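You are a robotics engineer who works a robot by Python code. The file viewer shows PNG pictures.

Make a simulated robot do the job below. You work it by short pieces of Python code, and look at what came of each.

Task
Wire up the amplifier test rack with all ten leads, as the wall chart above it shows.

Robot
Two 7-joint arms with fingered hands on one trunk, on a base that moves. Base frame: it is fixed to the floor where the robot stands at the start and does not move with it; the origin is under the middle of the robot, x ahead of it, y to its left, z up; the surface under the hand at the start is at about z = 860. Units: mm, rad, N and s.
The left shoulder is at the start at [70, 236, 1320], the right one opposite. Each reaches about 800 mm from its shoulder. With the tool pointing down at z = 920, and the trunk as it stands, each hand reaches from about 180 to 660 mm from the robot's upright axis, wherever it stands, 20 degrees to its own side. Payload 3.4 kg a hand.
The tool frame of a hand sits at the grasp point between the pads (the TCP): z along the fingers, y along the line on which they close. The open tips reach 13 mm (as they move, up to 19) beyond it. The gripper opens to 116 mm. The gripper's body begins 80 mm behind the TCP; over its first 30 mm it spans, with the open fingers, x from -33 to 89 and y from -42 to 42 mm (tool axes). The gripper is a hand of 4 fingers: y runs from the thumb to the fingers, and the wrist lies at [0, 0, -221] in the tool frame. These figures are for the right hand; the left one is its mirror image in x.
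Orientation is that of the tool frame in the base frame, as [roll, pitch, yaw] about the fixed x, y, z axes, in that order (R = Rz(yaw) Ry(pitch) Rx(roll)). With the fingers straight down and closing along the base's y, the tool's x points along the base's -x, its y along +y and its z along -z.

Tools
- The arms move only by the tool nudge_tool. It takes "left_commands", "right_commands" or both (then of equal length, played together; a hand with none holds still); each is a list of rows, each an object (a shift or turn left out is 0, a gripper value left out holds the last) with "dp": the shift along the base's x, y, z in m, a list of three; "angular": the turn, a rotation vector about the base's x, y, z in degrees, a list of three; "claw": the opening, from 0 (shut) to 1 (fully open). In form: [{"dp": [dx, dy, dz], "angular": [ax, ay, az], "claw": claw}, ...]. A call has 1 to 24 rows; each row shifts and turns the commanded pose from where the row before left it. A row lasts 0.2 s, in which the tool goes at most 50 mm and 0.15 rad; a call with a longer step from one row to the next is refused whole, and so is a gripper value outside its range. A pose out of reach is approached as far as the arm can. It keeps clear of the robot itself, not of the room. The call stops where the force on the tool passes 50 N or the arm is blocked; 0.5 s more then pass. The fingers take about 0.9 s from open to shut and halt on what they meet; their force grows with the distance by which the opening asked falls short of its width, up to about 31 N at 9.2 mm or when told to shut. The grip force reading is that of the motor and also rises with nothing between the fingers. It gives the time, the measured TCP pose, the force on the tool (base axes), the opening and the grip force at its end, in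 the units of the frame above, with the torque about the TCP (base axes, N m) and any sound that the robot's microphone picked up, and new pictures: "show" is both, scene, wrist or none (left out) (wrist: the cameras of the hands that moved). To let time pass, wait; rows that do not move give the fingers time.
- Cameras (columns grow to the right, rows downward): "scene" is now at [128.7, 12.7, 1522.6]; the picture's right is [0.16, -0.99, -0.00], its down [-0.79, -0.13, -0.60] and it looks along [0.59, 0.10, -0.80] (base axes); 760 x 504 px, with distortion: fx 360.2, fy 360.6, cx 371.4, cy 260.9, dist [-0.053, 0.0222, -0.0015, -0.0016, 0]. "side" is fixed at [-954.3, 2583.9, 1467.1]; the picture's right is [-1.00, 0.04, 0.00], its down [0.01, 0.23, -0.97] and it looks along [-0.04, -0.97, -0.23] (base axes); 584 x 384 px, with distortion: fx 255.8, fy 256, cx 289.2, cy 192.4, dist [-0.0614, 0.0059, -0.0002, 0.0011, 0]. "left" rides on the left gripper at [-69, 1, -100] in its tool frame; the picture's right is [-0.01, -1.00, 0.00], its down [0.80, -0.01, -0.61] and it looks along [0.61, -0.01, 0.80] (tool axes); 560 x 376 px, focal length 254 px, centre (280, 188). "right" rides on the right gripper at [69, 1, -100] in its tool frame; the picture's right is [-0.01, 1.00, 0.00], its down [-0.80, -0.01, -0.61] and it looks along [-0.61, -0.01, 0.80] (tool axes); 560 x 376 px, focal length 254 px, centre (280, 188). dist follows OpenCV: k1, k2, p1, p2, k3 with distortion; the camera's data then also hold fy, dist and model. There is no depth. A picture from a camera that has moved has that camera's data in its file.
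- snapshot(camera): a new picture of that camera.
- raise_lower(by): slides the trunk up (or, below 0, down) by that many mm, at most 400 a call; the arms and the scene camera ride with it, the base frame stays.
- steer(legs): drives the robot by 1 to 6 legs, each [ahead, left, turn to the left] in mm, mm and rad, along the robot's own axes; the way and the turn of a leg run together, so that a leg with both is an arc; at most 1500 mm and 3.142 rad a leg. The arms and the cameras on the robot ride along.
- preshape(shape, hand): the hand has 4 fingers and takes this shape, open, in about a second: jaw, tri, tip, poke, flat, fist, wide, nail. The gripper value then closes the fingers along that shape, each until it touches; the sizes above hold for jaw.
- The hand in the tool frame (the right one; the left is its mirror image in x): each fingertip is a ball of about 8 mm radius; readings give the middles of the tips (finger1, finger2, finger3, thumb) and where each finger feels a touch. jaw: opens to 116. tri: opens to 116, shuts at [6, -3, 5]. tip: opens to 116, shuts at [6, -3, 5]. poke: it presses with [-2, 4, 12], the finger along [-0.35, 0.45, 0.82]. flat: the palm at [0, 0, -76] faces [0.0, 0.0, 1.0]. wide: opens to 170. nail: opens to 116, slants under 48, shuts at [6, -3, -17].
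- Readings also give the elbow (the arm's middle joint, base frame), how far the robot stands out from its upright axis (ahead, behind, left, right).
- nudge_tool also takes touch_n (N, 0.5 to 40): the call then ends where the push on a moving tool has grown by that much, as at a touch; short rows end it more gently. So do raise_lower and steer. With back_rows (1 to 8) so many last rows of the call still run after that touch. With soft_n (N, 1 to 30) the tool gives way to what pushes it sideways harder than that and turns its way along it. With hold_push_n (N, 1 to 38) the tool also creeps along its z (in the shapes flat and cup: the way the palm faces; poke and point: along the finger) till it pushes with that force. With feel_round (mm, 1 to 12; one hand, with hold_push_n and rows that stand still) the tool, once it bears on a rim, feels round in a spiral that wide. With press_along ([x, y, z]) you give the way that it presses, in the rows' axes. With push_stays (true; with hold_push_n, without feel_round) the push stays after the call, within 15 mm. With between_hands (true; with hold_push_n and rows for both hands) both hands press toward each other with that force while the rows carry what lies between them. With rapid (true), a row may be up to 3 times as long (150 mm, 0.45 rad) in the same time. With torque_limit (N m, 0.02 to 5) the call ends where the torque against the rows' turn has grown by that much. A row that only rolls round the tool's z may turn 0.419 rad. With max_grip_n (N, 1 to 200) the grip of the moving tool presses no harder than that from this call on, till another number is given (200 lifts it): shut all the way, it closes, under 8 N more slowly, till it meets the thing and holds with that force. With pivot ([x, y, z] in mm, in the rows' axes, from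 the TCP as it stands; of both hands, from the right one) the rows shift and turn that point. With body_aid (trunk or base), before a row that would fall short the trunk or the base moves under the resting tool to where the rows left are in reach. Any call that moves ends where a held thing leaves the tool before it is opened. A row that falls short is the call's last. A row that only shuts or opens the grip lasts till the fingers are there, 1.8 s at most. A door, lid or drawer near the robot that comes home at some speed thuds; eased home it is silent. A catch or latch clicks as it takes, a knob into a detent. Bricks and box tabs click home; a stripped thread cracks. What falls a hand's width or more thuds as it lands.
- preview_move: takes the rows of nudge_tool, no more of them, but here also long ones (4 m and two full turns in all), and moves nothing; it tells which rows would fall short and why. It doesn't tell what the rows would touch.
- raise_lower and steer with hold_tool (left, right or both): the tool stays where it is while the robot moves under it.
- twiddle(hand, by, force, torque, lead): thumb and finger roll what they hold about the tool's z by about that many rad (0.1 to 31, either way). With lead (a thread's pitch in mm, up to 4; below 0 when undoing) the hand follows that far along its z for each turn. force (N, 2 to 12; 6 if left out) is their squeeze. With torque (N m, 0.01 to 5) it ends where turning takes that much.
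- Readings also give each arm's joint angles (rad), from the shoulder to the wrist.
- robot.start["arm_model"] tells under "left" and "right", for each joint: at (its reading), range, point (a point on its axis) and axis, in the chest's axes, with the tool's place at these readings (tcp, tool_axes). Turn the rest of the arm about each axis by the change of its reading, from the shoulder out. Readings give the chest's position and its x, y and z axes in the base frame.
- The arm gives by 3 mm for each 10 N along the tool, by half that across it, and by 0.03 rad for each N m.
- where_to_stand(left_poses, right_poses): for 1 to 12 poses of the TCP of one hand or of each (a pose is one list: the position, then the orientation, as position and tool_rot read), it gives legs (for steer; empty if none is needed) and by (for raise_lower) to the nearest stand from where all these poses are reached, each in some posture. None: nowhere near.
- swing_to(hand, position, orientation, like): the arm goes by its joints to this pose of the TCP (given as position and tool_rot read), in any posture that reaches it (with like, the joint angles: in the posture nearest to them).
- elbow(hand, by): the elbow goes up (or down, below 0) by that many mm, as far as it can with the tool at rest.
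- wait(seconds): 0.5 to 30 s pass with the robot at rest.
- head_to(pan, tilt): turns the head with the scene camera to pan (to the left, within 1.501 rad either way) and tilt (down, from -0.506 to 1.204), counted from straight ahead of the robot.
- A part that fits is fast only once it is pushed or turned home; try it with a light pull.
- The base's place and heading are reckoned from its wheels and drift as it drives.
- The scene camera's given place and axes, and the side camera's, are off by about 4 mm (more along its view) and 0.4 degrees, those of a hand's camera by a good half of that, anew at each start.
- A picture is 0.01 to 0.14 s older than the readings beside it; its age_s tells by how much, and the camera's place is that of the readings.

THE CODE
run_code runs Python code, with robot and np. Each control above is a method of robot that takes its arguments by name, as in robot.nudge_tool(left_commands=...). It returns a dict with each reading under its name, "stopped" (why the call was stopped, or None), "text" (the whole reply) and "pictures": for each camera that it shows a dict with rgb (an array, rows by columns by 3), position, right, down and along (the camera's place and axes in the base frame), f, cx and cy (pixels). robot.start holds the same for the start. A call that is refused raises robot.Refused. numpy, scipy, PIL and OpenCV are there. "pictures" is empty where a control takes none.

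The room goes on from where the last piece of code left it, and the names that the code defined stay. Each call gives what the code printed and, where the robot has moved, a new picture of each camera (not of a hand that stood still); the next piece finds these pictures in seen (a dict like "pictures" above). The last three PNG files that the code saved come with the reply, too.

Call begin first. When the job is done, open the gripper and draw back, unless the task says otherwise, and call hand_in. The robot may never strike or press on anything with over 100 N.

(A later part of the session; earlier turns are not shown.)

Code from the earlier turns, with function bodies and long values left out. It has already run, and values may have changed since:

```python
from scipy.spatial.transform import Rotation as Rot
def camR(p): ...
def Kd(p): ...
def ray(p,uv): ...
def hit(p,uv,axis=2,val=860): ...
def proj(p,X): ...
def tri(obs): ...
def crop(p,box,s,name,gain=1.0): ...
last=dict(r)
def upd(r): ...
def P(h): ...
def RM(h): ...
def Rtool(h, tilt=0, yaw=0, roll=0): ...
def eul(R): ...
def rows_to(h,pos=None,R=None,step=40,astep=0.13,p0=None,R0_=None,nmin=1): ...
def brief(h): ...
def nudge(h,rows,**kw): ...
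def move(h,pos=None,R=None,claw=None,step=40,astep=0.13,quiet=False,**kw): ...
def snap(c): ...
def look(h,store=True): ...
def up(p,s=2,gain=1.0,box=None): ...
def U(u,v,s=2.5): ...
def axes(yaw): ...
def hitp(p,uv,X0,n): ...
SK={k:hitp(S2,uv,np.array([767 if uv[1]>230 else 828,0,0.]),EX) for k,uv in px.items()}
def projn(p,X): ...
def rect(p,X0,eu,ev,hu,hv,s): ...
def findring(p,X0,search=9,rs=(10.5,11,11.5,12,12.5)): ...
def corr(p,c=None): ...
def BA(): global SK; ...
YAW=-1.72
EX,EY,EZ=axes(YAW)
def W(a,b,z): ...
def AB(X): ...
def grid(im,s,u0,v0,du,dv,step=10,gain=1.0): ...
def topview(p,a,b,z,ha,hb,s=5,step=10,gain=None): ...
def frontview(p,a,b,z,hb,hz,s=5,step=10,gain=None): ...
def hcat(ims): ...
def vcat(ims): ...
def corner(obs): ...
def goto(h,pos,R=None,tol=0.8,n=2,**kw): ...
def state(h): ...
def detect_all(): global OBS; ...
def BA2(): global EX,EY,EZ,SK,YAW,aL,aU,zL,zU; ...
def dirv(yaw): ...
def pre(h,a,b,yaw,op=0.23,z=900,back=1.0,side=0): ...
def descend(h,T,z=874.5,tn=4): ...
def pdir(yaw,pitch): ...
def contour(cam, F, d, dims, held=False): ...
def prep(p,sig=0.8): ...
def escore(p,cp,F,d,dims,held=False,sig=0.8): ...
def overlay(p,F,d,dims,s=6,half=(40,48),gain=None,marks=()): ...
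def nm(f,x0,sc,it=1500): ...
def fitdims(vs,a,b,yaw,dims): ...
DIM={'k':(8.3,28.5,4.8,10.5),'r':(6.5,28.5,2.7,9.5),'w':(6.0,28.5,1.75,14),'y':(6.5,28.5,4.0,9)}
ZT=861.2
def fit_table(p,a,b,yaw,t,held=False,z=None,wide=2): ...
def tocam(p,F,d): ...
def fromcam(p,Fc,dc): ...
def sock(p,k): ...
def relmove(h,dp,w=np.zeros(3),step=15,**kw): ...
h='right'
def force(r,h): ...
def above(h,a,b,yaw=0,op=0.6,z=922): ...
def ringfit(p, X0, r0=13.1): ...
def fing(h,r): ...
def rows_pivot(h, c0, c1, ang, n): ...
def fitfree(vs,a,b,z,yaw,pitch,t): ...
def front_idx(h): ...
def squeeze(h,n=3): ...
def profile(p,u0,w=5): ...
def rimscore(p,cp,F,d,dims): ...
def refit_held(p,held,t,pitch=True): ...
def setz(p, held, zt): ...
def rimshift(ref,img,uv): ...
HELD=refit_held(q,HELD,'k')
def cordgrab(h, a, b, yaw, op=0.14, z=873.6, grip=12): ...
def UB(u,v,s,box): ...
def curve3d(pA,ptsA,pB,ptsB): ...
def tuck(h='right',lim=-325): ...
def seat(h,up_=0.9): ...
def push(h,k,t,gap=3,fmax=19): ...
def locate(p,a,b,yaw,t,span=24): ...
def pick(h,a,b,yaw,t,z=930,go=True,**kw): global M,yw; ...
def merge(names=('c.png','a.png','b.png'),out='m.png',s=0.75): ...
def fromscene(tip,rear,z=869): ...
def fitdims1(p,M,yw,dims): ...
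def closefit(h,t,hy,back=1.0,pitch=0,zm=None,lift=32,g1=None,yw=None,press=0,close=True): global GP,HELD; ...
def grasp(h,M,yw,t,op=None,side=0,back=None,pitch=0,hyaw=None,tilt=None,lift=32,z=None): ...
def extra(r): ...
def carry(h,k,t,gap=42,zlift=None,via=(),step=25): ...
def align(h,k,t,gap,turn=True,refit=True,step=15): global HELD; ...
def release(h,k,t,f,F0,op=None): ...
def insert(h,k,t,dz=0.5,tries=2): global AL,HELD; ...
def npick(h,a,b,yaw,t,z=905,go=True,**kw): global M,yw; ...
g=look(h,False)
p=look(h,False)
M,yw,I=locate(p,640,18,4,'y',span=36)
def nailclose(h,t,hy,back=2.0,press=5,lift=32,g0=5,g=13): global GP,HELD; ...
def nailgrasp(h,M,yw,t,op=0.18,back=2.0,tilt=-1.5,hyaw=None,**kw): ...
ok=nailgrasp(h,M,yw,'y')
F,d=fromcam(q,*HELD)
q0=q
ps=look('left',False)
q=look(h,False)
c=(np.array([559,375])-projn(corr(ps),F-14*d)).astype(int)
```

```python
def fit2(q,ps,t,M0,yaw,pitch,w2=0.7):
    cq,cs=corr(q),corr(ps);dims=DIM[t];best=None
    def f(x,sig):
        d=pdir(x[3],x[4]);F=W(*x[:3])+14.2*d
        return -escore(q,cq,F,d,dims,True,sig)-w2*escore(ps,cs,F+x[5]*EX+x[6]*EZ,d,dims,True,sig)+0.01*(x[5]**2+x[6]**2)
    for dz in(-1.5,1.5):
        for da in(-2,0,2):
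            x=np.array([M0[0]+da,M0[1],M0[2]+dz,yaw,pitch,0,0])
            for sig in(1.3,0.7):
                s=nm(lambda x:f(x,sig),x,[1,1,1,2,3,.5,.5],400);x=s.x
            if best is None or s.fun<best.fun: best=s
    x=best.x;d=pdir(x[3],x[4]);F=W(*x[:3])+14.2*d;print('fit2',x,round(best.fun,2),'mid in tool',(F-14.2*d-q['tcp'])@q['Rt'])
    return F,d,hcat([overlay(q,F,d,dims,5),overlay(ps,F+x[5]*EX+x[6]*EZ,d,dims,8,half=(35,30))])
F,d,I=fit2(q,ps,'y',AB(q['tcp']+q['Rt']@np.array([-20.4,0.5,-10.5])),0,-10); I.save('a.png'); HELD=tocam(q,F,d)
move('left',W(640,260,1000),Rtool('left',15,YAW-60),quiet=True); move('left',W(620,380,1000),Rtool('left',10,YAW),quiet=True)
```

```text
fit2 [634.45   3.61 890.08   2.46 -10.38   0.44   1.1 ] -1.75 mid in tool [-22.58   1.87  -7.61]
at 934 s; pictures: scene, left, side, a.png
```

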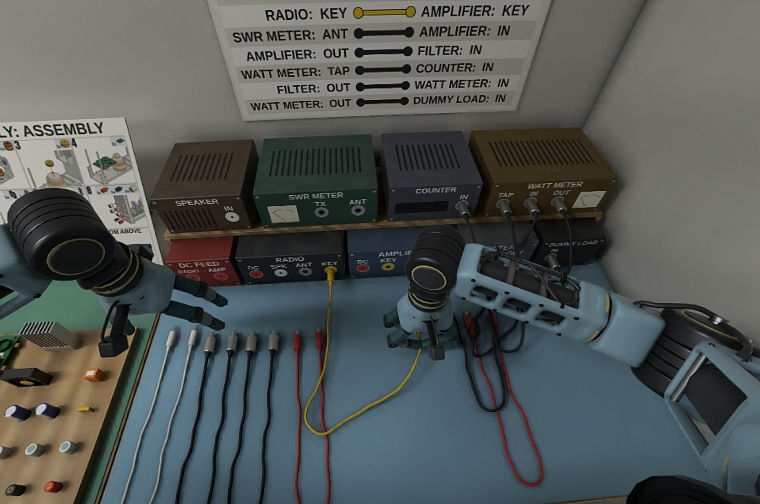

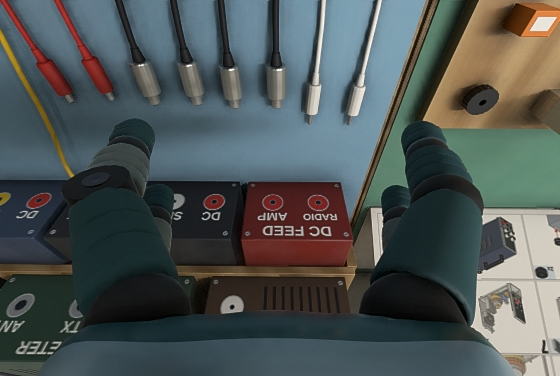

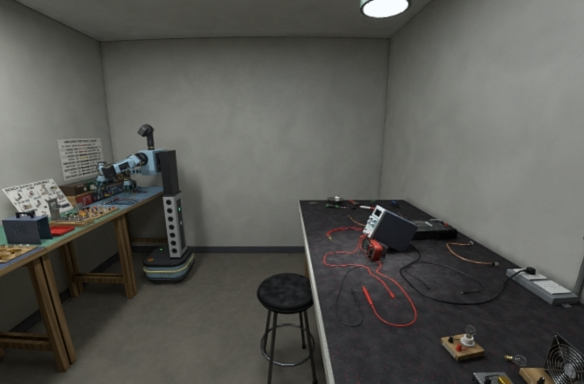

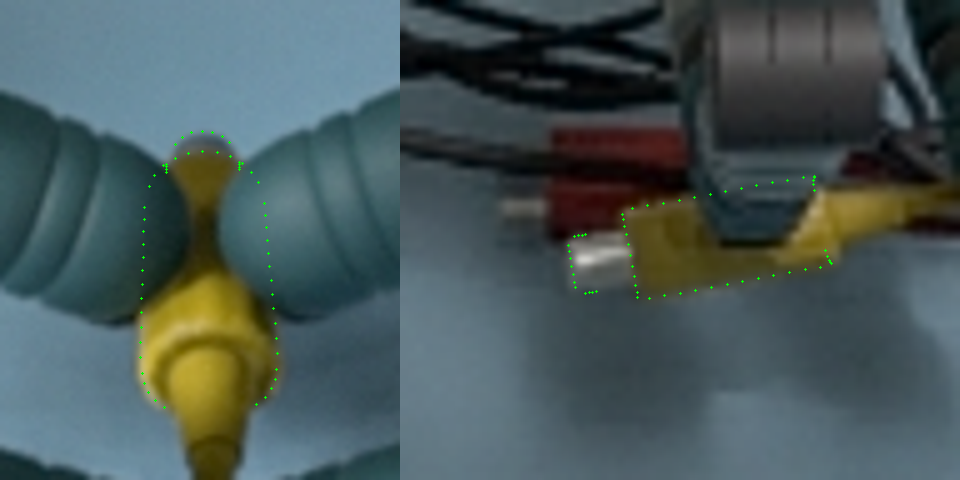

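```python
HELD=setz(q,HELD,-8.4)
def carry(h,k,t,gap=42,zlift=None,via=(),step=25,gmin=10):
    p=look(h,False);F,d=fromcam(p,*HELD);tipT=(F+DIM[t][3]*d-p['tcp'])@p['Rt'];Rf=Rtool(h,0,YAW)
    c=np.cross(Rf@(d@p['Rt']),EX);Rf=Rot.from_rotvec(c/np.linalg.norm(c)*np.arcsin(np.linalg.norm(c))).as_matrix()@Rf
    tgt=SK[k]-gap*EX-Rf@tipT
    z=max(tgt[2],P(h)[2]) if zlift is None else zlift
    for v in [np.array([*P(h)[:2],z])]+[W(*v) for v in via]+[np.array([*tgt[:2],z]),tgt]:
        R=Rf if np.linalg.norm(v[:2]-tgt[:2])<5 else None
        if np.linalg.norm(v-P(h))<4: continue
        r=move(h,v,R,step=step,quiet=True)
        Fo=np.linalg.norm(last[h+'_wrist_force'])
        if r['stopped'] or Fo>3.5: state(h); print('CARRY STOP'); return False
    q=look(h,False);sh=rimshift(p['rgb'],q['rgb'],projn(corr(p),F-28*d+3*EZ))
    state(h); print('  shift on the way',int(sh[0]),int(sh[1])); return last[h+'_grip_force']>gmin and max(abs(sh[0]),abs(sh[1]))<3
def insert(h,k,t,dz=0.5,tries=2,refit=True):
    global AL,HELD
    a1=align(h,k,t,22,refit=refit); a2=align(h,k,t,18,refit=False); a3=align(h,k,t,3,turn=False,refit=False); AL=a3
    q0=look(h,False);S=ringfit(q0,SK[k])[0];F,d=fromcam(q0,*HELD);e=AB(F+DIM[t][3]*d-S);print('  near',e)
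    ims=[overlay(q0,F,d,DIM[t],4,marks=[S])]
    if np.abs(e[1:]).max()<3: relmove(h,-e[1]*EY+(dz-np.clip(e[2],-1,1)*0.5)*EZ)
    gap=3
    for tr in range(tries+1):
        res,f,F0=push(h,k,t,gap)
        q=look(h,False);S=ringfit(q,SK[k])[0];F,d=fromcam(q,*HELD)
        ims.append(overlay(q,F,d,DIM[t],4,marks=[S]))
        if res!='miss' or tr==tries: break
        cp=corr(q);tip=F+DIM[t][3]*d;v=tip-cp['position'];T=cp['position']+v*((S-cp['position'])@EX)/(v@EX);e=AB(T-S);print('  contact offset',e)
        relmove(h,-(f/2.2+3)*EX);relmove(h,-e[1]*EY-e[2]*EZ)
    if res=='home':
        q1,q2,ok=release(h,k,t,f,F0)
        c=np.array([559,375])-projn(corr(q2),SK[k]-14*EX);c=c.astype(int)
        ims+=[up(q2,4,1.7 if h=='right' else 1.3,(c[0]-45,c[1]-48,c[0]+45,c[1]+48))]
    hcat(ims).save('b.png'); state(h); return res
if carry(h,'AMP_KEY','y'): insert(h,'AMP_KEY','y',refit=False)
```

```text
right ab [683.61  40.34 883.2 ] rotErr [-0.36 -8.87 -0.87] F [ 0.7 -0.7 -0.9] w 0.0 g 12.6 elb [480.3, -235.6, 1094.6] 
  shift on the way 0 0
  align [-42.7  -2.    0.2] [-0.4 -0.3]  [-0.1  0.1]
  align [-22.    1.6   0. ] [-0.   0.3]  [0.1 0.1]
  align [-18.    0.1  -0.2] [-0.  -0.5]  [0. 0.]
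  near [-1.59 -1.27 -0.36]
  push slip -1.6:0(-1,0) -0.5:1(-1,1) 0.1:3(-2,1) 0.8:5(-3,1) 1.8:6(-3,2) 2.9:7(-2,2)[1,-3]
right ab [730.59  41.82 883.7 ] rotErr [-0.43 -8.99 -0.93] F [-7.  -1.1 -0.3] w 0.0 g 12.7 elb [499.0, -209.4, 1105.8]
at 949 s; pictures: scene, right, side, b.png
```

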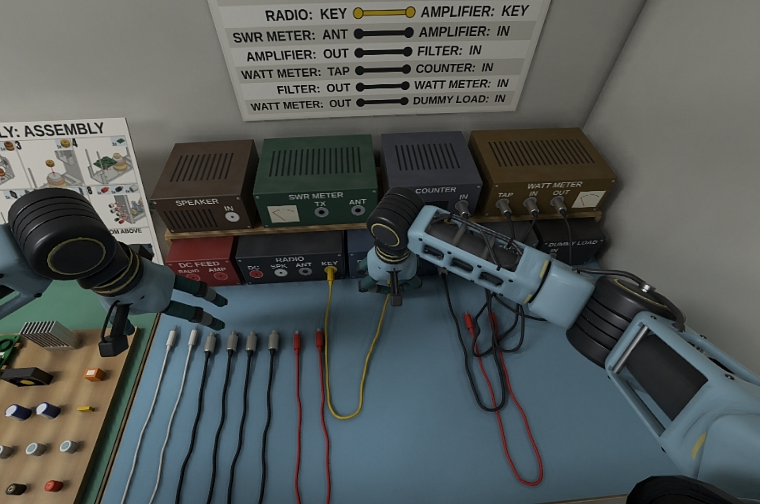

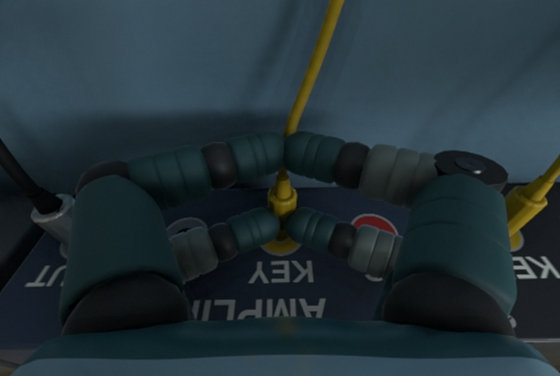

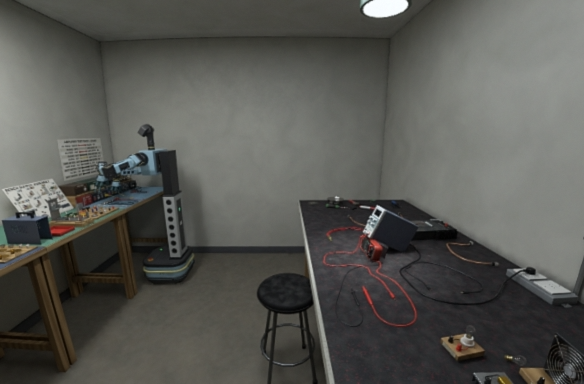

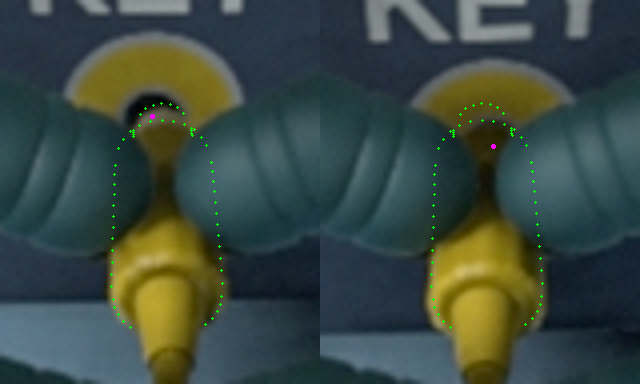

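```python
def regrip(h,k,t,f,tilt=2,op=0.17,dy=0,dback=0):
    global HELD
    nail=last[h+'_shape']=='nail'; sx=-19. if h=='right' else 19.
    q0=look(h,False);F,d=fromcam(q0,*HELD);Mz=(F-14.2*d)[2];pin=q0['tcp']+q0['Rt']@np.array([sx,0,-18.3 if nail else 4.5])
    r=nudge(h,[{'dp':(-EX*(max(f-1,0)/2.4)/2000).tolist()}]*2+[{},{}]); print('  eased',force(r,h))
    nudge(h,[{'claw':op},{}]); q1=look(h,False)
    R2=Rtool(h,tilt,YAW);pin2=pin.copy();pin2[2]=Mz-0.8+1.0;pin2+=dy*EY-dback*EX
    T=pin2-R2@np.array([sx,0,-18.3 if nail else 4.5])
    w=Rot.from_matrix(R2@q0['Rt'].T).as_rotvec();relmove(h,T-q0['tcp']-0.5*EX,w,step=2); q2=look(h,False)
    return q1,q2
q1,q2=regrip(h,'AMP_KEY','y',7,dy=-1.2)
hcat([up(x_,4,1.7,(225,80,335,225)) for x_ in(q1,q2)]).save('a.png'); state(h)
```

```text
eased [-2.37 -2.16  0.1 ]
right ab [726.75  42.91 877.2 ] rotErr [ 0.15 -2.01  0.11] F [ 0.3 -0.2 -1.5] w 19.7 g 0.1 elb [503.9, -199.7, 1107.1]
at 954 s; pictures: scene, right, side, a.png
```

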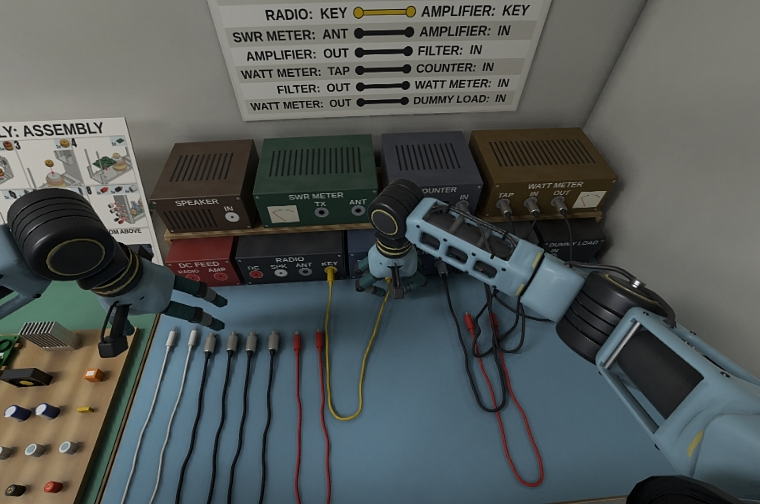

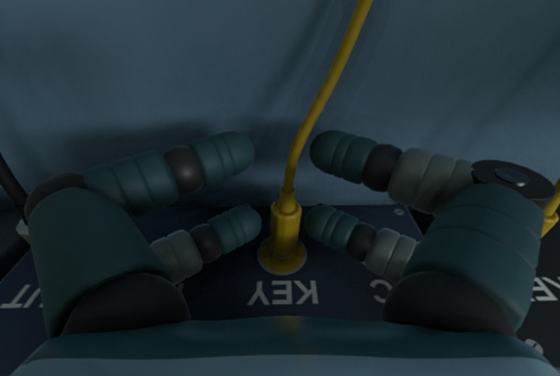

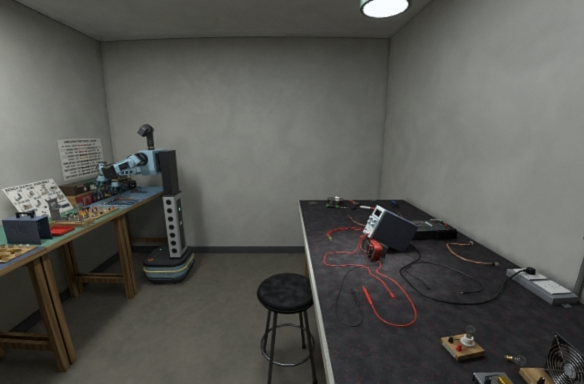

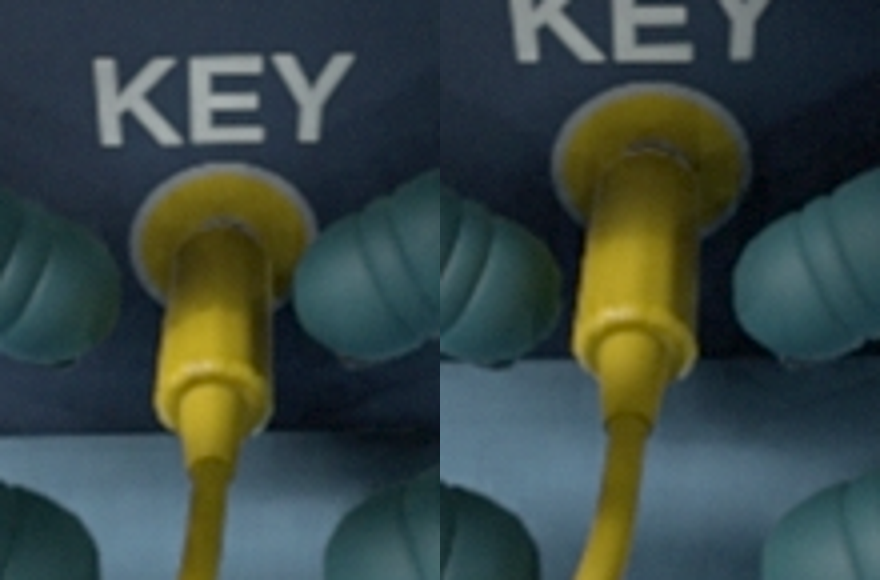

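```python
def finish(h,k,t,depth=3.5):
    global HELD
    r=nudge(h,[{'claw':0},{},{}],max_grip_n=200); squeeze(h,3); print('  grip',last[h+'_grip_force'],'F',force(r,h))
    q=look(h,False);S=ringfit(q,SK[k])[0];HELD=tocam(q,S-(DIM[t][3]-depth)*EX,EX)
    res,f,F0=push(h,k,t,-depth)
    q_=look(h,False);ims=[overlay(x_,*fromcam(x_,*HELD),DIM[t],4) for x_ in(q,q_)]
    if res=='home':
        q1,q2,ok=release(h,k,t,f-F0[0],F0*0)
        c=(np.array([559,375])-projn(corr(q2),SK[k]-14*EX)).astype(int)
        ims+=[up(q2,4,1.7 if h=='right' else 1.3,(c[0]-45,c[1]-48,c[0]+45,c[1]+48))]
    hcat(ims).save('b.png'); state(h); return res
finish(h,'AMP_KEY','y')
```

```text
front gap 20.9 mid 0.5 z -18.0 | rear gap 11.8 | contacts [-18.4    7.27 -17.6  -18.73  -5.87 -17.87] 3
  grip 30.3 F [-0.09 -0.07  0.22]
  >> heard: snap
  push home 3.6:4(-1,-0) 4.0:8(-0,-0) 4.1:12(-0,-0) 7.3:9(-1,-0) 8.6:10(-1,-1) 8.5:13(-2,0)
  pull test [-4.9 -0.5  1.9] moved -0.6
  open F [-1.27 -0.9  -0.39]
right ab [698.37  41.78 925.7 ] rotErr [ 0.38 -2.02  0.06] F [-0.6 -0.1  0.7] w 20.2 g 0.1 elb [498.9, -219.6, 1110.3]
at 972 s; pictures: scene, right, side, b.png
```

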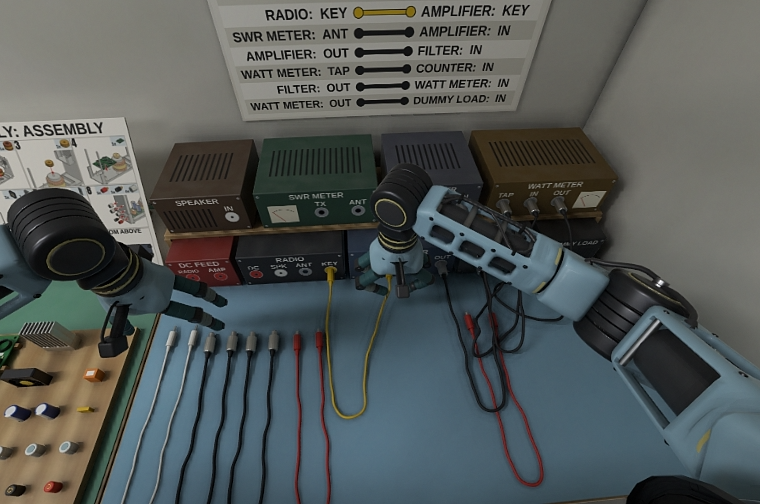

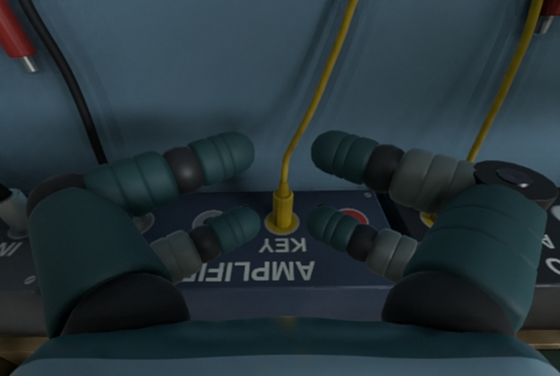

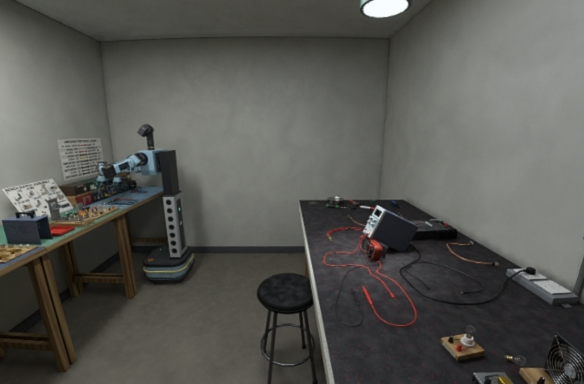

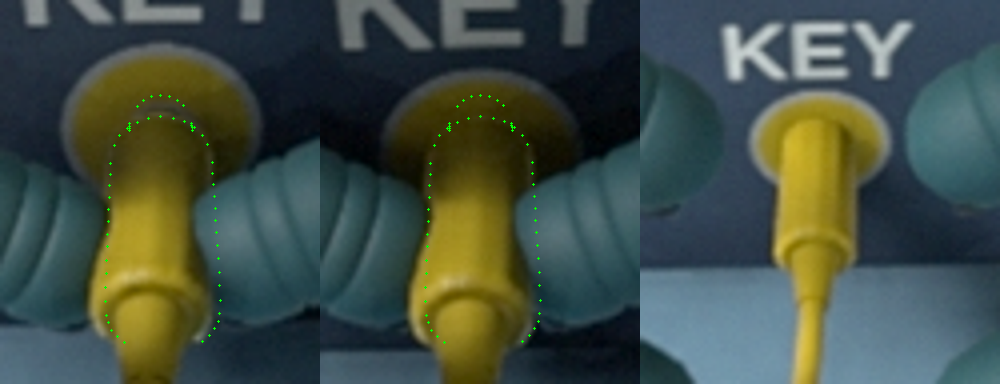

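```python
relmove(h,30*EZ); upd(robot.preshape(shape='jaw',hand=h))
def reach(h,pts):
    for pt in pts:
        t=robot.preview_move(**{h+'_commands':rows_to(h,W(*pt),Rtool(h,0,YAW),step=200,astep=1)})['text'].split('\n')[0]
        print(h,pt,t[:150])
reach('right',[(611,263,875),(611,303,875),(800,96,1002),(800,164,1002),(740,206,902)])
reach('left',[(800,96,1002),(800,164,1002),(740,92,902),(740,206,902),(800,329,1002),(740,426,902),(430,-120,875),(430,200,875)])
```

```text
right (611, 263, 875) every row is in reach
right (611, 303, 875) right hand would fall short: row 2 (row 2: the arm would meet the robot's body; short by 30.0 mm and 0.0 rad; the last pose is in reach with the trunk
right (800, 96, 1002) every row is in reach
right (800, 164, 1002) right hand would fall short: row 1 (row 1: joint 2 at its end (1 is at the shoulder); short by 9.0 mm and 0.0 rad; no clear posture reaches the last p
right (740, 206, 902) every row is in reach
left (800, 96, 1002) every row is in reach
left (800, 164, 1002) every row is in reach
left (740, 92, 902) left hand would fall short: row 2 (row 2: the arm would meet the other arm; short by 6.0 mm and 0.0 rad; the last pose is in reach with the trunk move
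left (740, 206, 902) every row is in reach
left (800, 329, 1002) every row is in reach
left (740, 426, 902) every row is in reach
left (430, -120, 875) left hand would fall short: row 3 (row 3: the arm would meet the robot's body; short by 69.0 mm and 0.017 rad; no clear posture reaches the last pose 
left (430, 200, 875) every row is in reach
at 974 s; pictures: scene, right, side
```

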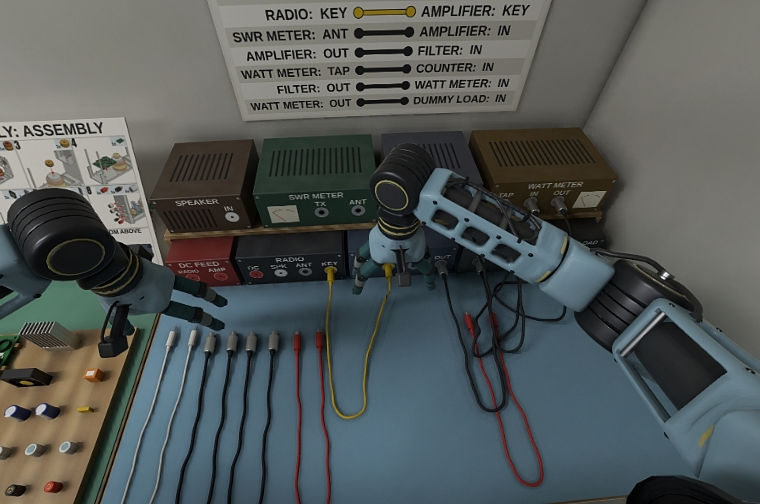

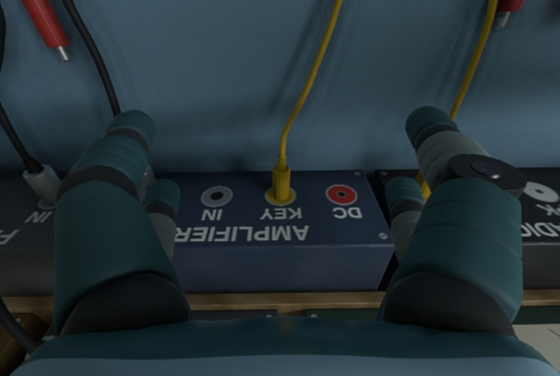

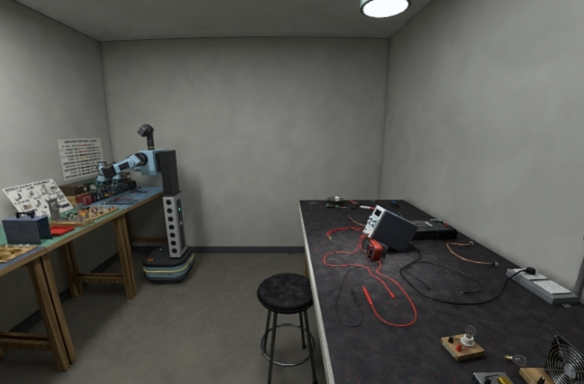

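```python
move('left',W(600,480,1050),Rtool('left',10,YAW),quiet=True)
merge(out='old.jpg')
move(h,W(640,200,980),Rtool(h,0,YAW),claw=0.6,quiet=True)
ok=pick(h,632,262,0,'k',z=930)
if ok and carry(h,'AMP_IN','k',zlift=1060,via=[(660,60,1060),(680,-10,1000)]): insert(h,'AMP_IN','k')
merge(s=0.65)
```

```text
right ab [610.63 262.89 928.7 ] rotErr [ 0.2  -0.29 -0.01] F [-0.2  1.1  0.1] w 69.0 g 0.0 elb [512.3, -43.9, 1130.7] 
plug mid [631.4  262.32 869.5 ] yaw 0.7 score 0.81
right ab [611.07 261.4  878.2 ] rotErr [-0.32  0.01  0.91] F [ 0.9 -0.8  0.2] w 25.2 g 0.1 elb [500.3, -39.1, 1115.9] 
  seat z 874.8 f -0.0 -> 874.4 -0.3
  mid in tool [-18.25   1.93   5.06] yaw in hand -0.5 score 0.75 grip 31.2
  front gap 24.7 mid -0.5 z 4.0 | rear gap 15.2 | contacts [-18.05   7.95   3.83 -18.85  -7.77   3.8 ] 4
  z by touch 5.0 grip 30.5
  shift on lifting (np.int64(0), np.int64(1))
  refit [ 0.16  0.66 -1.81  1.66] 0.671 0.688 pitch 1.8
right ab [680.99 -13.46 903.6 ] rotErr [0.16 2.06 2.63] F [ 0.3 -0.6 -0.5] w 1.3 g 31.2 elb [503.4, -274.5, 1166.1] 
  shift on the way 0 0
  refit [ 0.   -0.03 -0.13  0.15] 0.784 0.785 pitch -0.3
  align [-41.5  -0.6   0.5] [ 0.7 -1. ]  [-0.3  0. ]
  align [-21.7   0.4   0.1] [ 1.4 -0.7]  [ 0.2 -0.1]
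  align [-18.8  -0.3   0.6] [-1.  -0.7]  [0. 0.]
  near [-1.66 -0.07 -0.43]
  >> heard: snap
  push home -1.4:-0(-1,-0) 0.0:-0(-0,0) 0.6:2(-0,-0) 1.8:3(0,-0) 2.8:4(0,-0) 4.4:5(1,-1) 5.2:7(-0,0) 5.9:10(-0,-0) 6.7:13(-1,0) 10.0:10(-0,-0) 10.1:13(0,-1)
  pull test [-3.3  1.6  3.8] moved -1.1
  open F [-1.49  0.39 -0.54]
right ab [701.84 -11.34 951.3 ] rotErr [0.11 1.89 2.06] F [-0.3  0.3  0.2] w 29.1 g 0.1 elb [513.1, -268.3, 1186.6]
at 1029 s; pictures: scene, right, left, side, m.png
```

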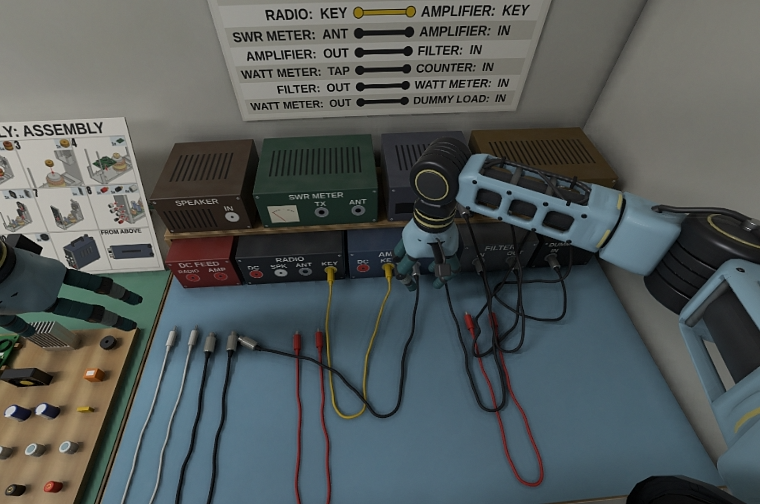

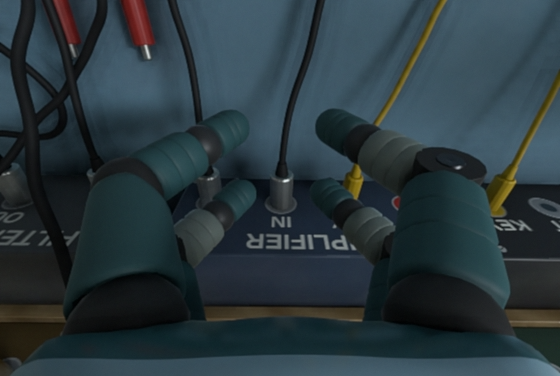

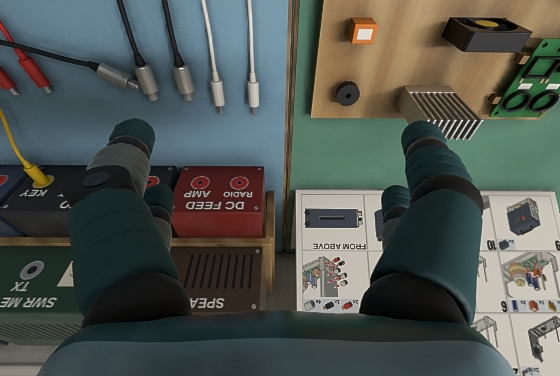

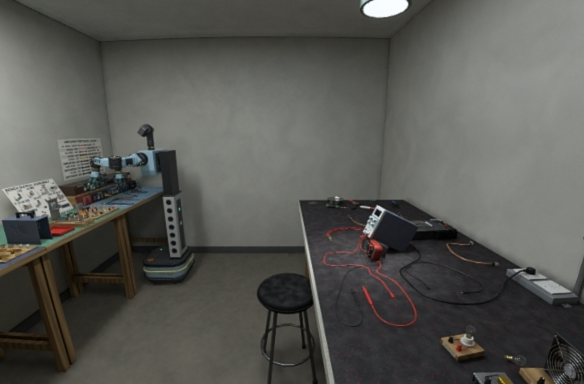

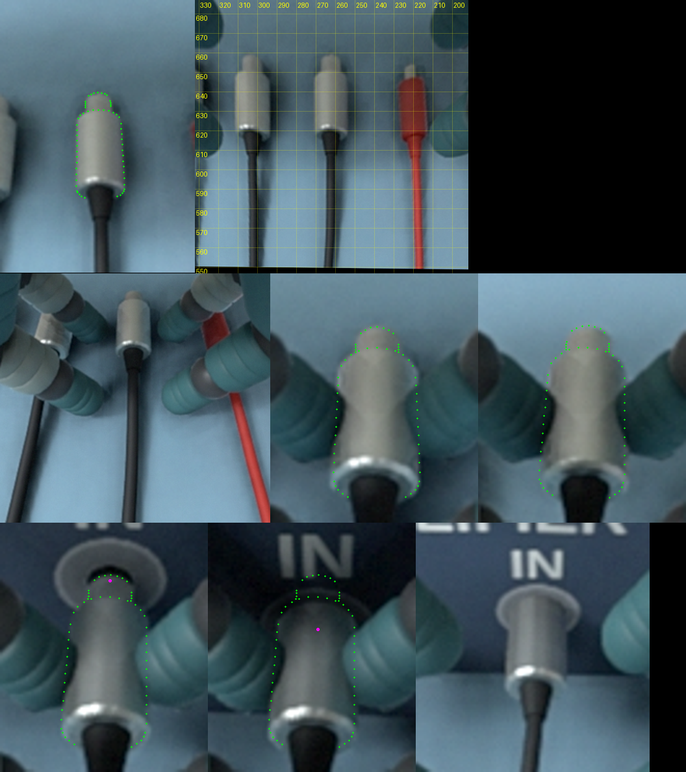

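```python
relmove('right',90*EZ-20*EX); tuck(lim=-260); move('right',W(680,-150,1090),Rtool('right',10,YAW),quiet=True); tuck(); state('right')
h='left'
a,b,y=fromscene((238,339),(256,346))
move(h,W(a-10,b-10,1000),Rtool(h,0,YAW+y),claw=0.6,quiet=True)
pick(h,a,b,y,'k',z=925,go=False); merge()
```

```text
>> right hand out of reach, approached as far as the arm can: row 1
right ab [ 679.43 -154.07 1089.9 ] rotErr [-0.24 -9.91  0.22] F [-0.2 -0.1 -0.4] w 29.1 g 0.0 elb [429.1, -342.6, 1157.1] 
scene guess [630.19 304.59 869.  ] 65
left ab [620.97 285.3  923.6 ] rotErr [ 0.35  0.07 65.4 ] F [-0.3  0.7 -0.5] w 70.3 g 0.0 elb [451.6, 515.1, 1132.1] 
plug mid [631.76 304.09 869.5 ] yaw 59.5 score 1.01
NOT GRASPED
at 1042 s; pictures: scene, right, left, side, m.png
```

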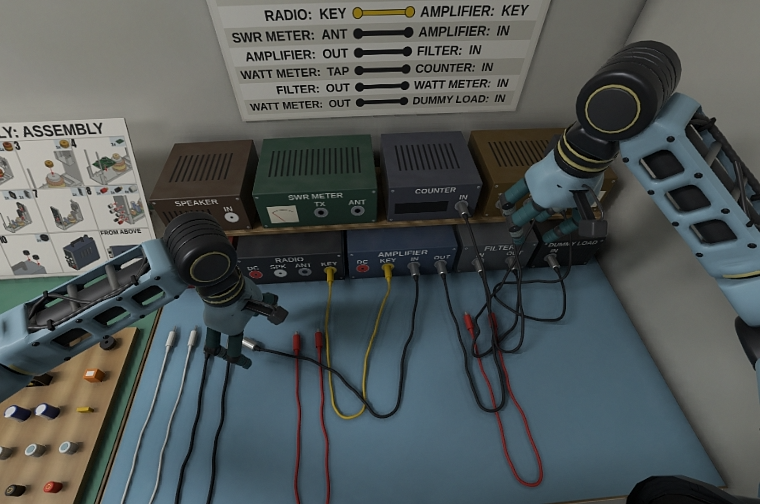

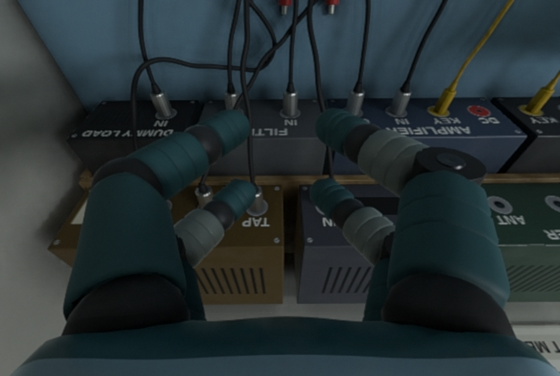

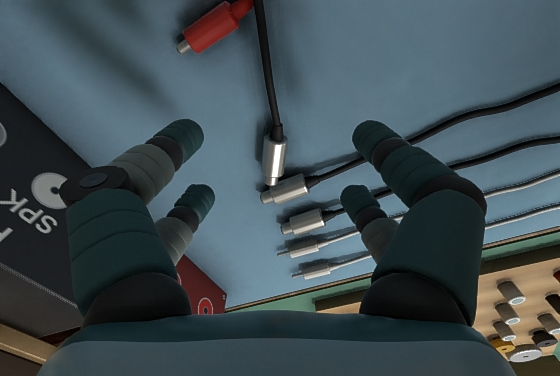

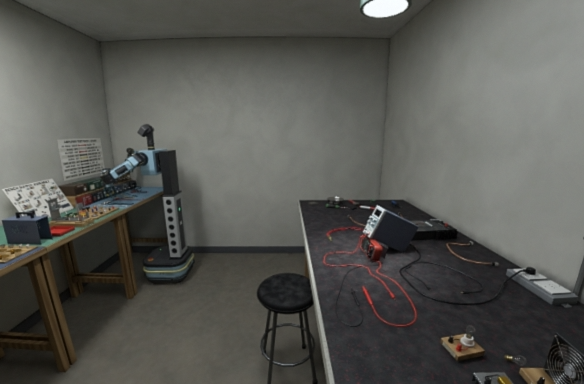

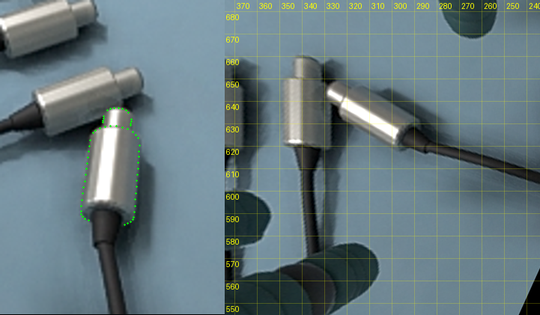

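```python
ok=grasp(h,M,yw,'k',back=2)
if ok and carry(h,'SWR_ANT','k',zlift=1040,via=[(660,200,1040)]): insert(h,'SWR_ANT','k')
merge(s=0.65)
```

```text
left ab [621.07 285.41 879.8 ] rotErr [-0.09  0.09 59.38] F [-0.1  0.4 -1. ] w 23.0 g 0.0 elb [448.4, 514.0, 1121.2] 
  seat z 873.5 f 0.0 -> 873.9 0.3
  mid in tool [22.35 -2.92  5.25] yaw in hand 1.1 score 1.1 grip 31.1
  front gap 24.5 mid 0.4 z 3.5 | rear gap 16.6 | contacts [17.95  7.83  3.92 19.08 -7.3   3.95] 4
  z by touch 5.1 grip 30.5
  shift on lifting (np.int64(0), np.int64(0))
  refit [ 0.35 -0.09 -0.37 -2.27] 0.927 1.056 pitch -2.2
left ab [ 738.28   96.47 1000.5 ] rotErr [-0.39 -2.11 -0.67] F [-0.1  0.3 -0.8] w 0.1 g 30.9 elb [555.1, 329.6, 1211.5] 
  shift on the way 0 -1
  refit [-0.26  0.3  -0.9   1.28] 0.913 1.009 pitch 1.4
  align [-40.3   0.1  -1.2] [-0.5  2. ]  [1.4 0.7]
  align [-22.1  -0.1  -0.1] [0.1 1.2]  [0.3 0.4]
  align [-18.2   0.2   0.3] [0.2 0.4]  [0. 0.]
  near [-1.81  0.56  0.4 ]
  >> heard: snap
  push home -1.3:-0(-0,-0) 0.2:-0(-0,0) 1.4:0(-0,1) 2.5:1(1,-0) 3.7:2(1,-1) 5.2:3(1,-0) 6.8:4(0,-1) 7.3:7(0,-1) 7.7:11(1,-1) 10.4:9(0,-0) 11.3:10(1,-1) 11.0:14(2,-1)
  pull test [-2.3  0.7  4.3] moved -0.3
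  open F [-0.58  0.37 -0.44]
left ab [ 757.43   95.04 1051.5 ] rotErr [-0.05 -0.74  0.2 ] F [-0.2  0.6 -0.3] w 28.3 g 0.0 elb [556.0, 304.2, 1236.0]
at 1097 s; pictures: scene, left, side, m.png
```

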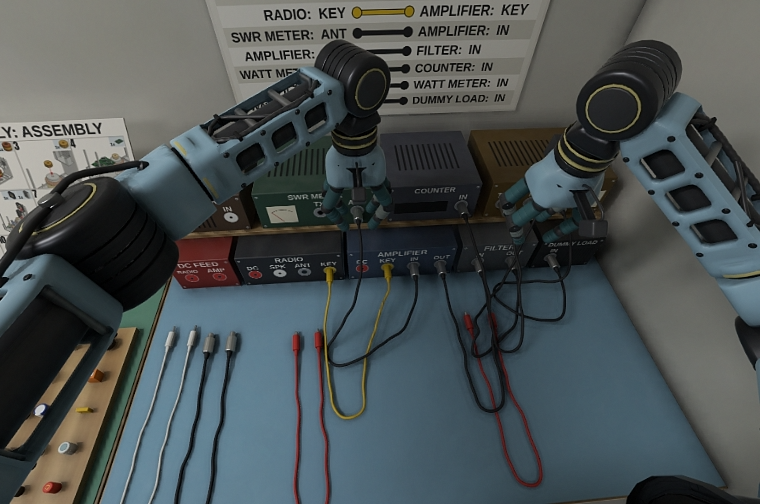

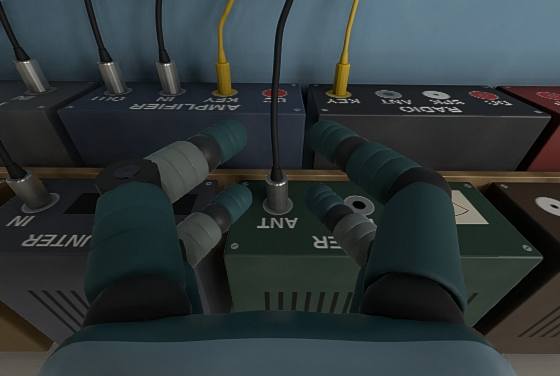

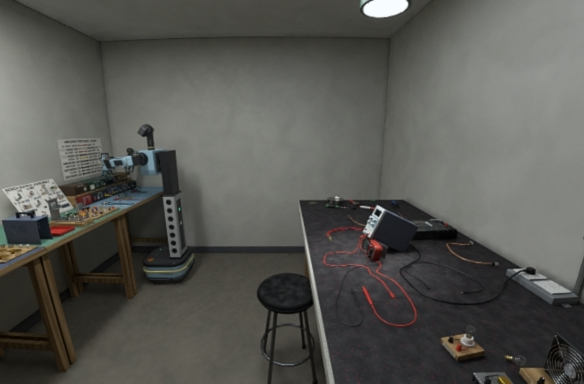

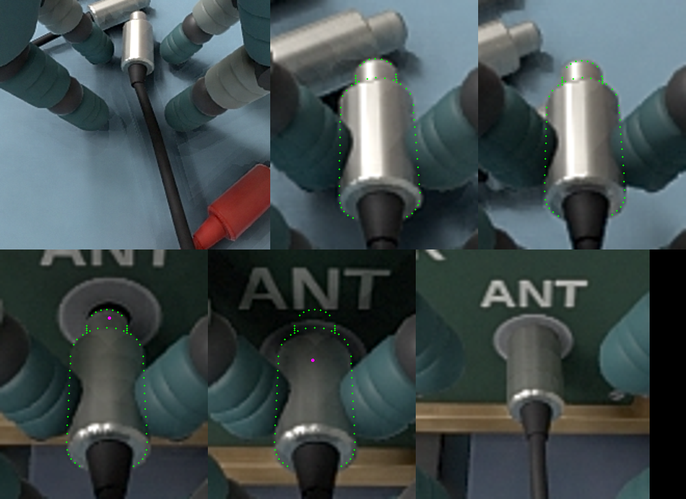

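```python
move(h,W(650,300,1040),Rtool(h,0,YAW),quiet=True)
ok=pick(h,635,340,0,'k',z=925,back=1.5,side=-2.5)
if ok and carry(h,'RADIO_ANT','k',zlift=980,via=[(660,230,980)]): insert(h,'RADIO_ANT','k')
merge(s=0.65)
```

```text
left ab [612.43 341.08 924.8 ] rotErr [-0.15  0.12  0.25] F [ 0.5 -0.6  0.4] w 69.1 g 0.0 elb [429.6, 559.7, 1180.6] 
plug mid [633.74 335.84 869.5 ] yaw 0.7 score 0.82
left ab [612.64 333.68 878.  ] rotErr [0.32 0.17 0.94] F [-0.5  0.7  0.2] w 24.2 g 0.2 elb [437.5, 549.9, 1158.4] 
  seat z 874.0 f 1.4 -> 874.6 -0.1
  mid in tool [21.55  0.54  5.81] yaw in hand 0.4 score 0.84 grip 30.5
  front gap 23.6 mid 1.1 z 3.8 | rear gap 14.4 | contacts [18.83  9.05  3.95 18.95 -7.02  4.52] 4
  z by touch 5.4 grip 30.7
  shift on lifting (np.int64(0), np.int64(0))
  refit [-0.21  0.38 -0.93  2.07] 0.973 1.083 pitch 2.1
left ab [680.17 204.61 904.7 ] rotErr [-0.32  2.13  0.49] F [ 0.3 -0.4 -0.8] w 0.2 g 31.2 elb [518.5, 436.2, 1144.1] 
  shift on the way 0 0
  refit [ 0.35  0.06 -0.17  0.72] 0.999 1.008 pitch 0.9
  align [-38.4  -0.4   0.3] [-0.5 -0.2]  [0.9 0.3]
  align [-23.6  -0.2   1.9] [-0.1 -0.1]  [-0.  -0.1]
  align [-18.    1.2  -0.6] [ 0.4 -0.4]  [0. 0.]
  near [-2.2  -0.04 -0.34]
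  >> heard: snap
  push home -1.6:0(0,-0) 0.1:-0(0,0) 1.2:1(0,-1) 2.4:1(0,-1) 3.0:3(-0,-1) 4.6:4(0,-0) 5.7:6(0,-0) 6.3:9(0,-0) 7.2:12(1,1) 10.4:9(1,0) 10.9:11(1,-0) 10.6:15(1,-0)
  pull test [-3.4 -0.   2.2] moved -0.2
  open F [-1.11 -0.3  -0.4 ]
left ab [698.61 206.95 950.4 ] rotErr [-0.2   3.1   0.89] F [-0.3 -0.3 -0.2] w 29.0 g 0.0 elb [529.5, 430.2, 1167.7]
at 1148 s; pictures: scene, left, side, m.png
```

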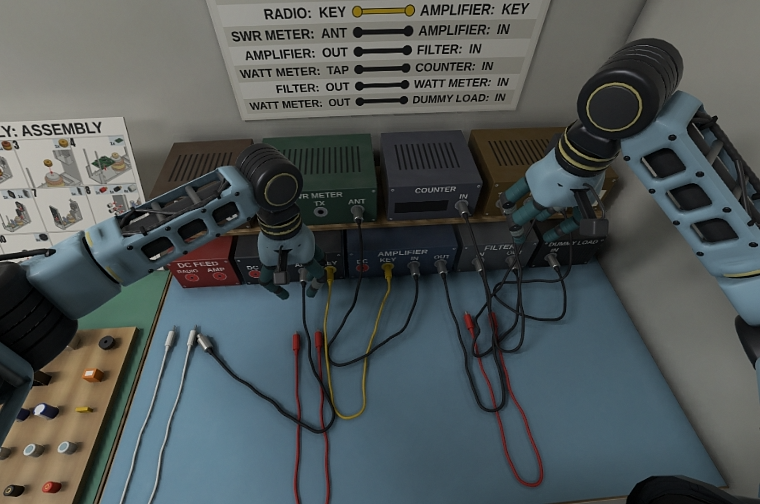

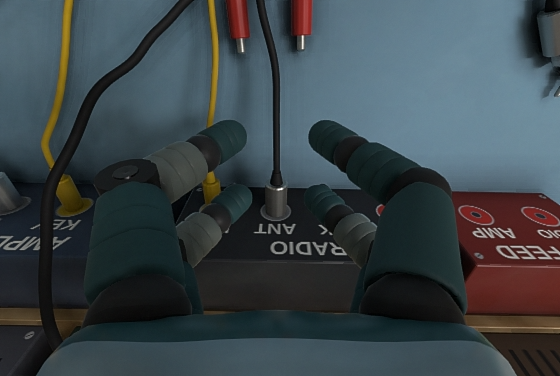

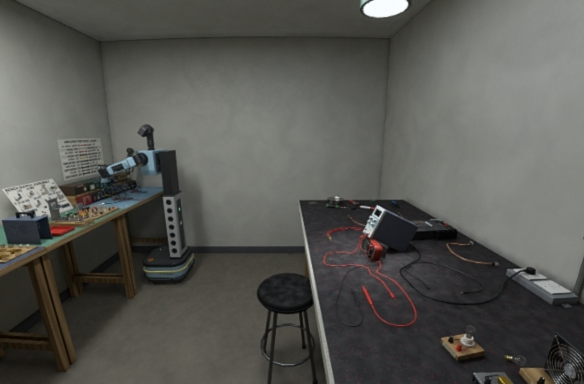

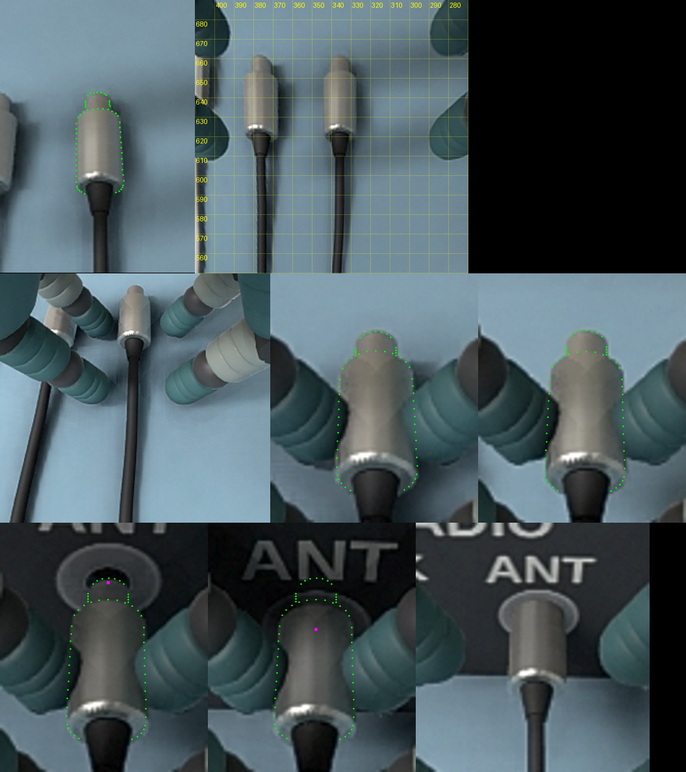

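```python
a,b,y=fromscene((199,334),(211,349))
move(h,W(a-15,b-15,980),Rtool(h,0,YAW+y),claw=0.6,quiet=True)
pick(h,a,b,y,'k',z=925,go=False); merge(s=1)
```

```text
scene guess [633.48 378.89 869.  ] 42
left ab [617.58 363.04 924.8 ] rotErr [ 0.48 -0.02 41.79] F [-1.4  0.  -0.2] w 68.5 g 0.0 elb [419.6, 565.7, 1178.9] 
plug mid [636.09 382.5  869.5 ] yaw 39.5 score 1.02
NOT GRASPED
at 1153 s; pictures: scene, left, side, m.png
```

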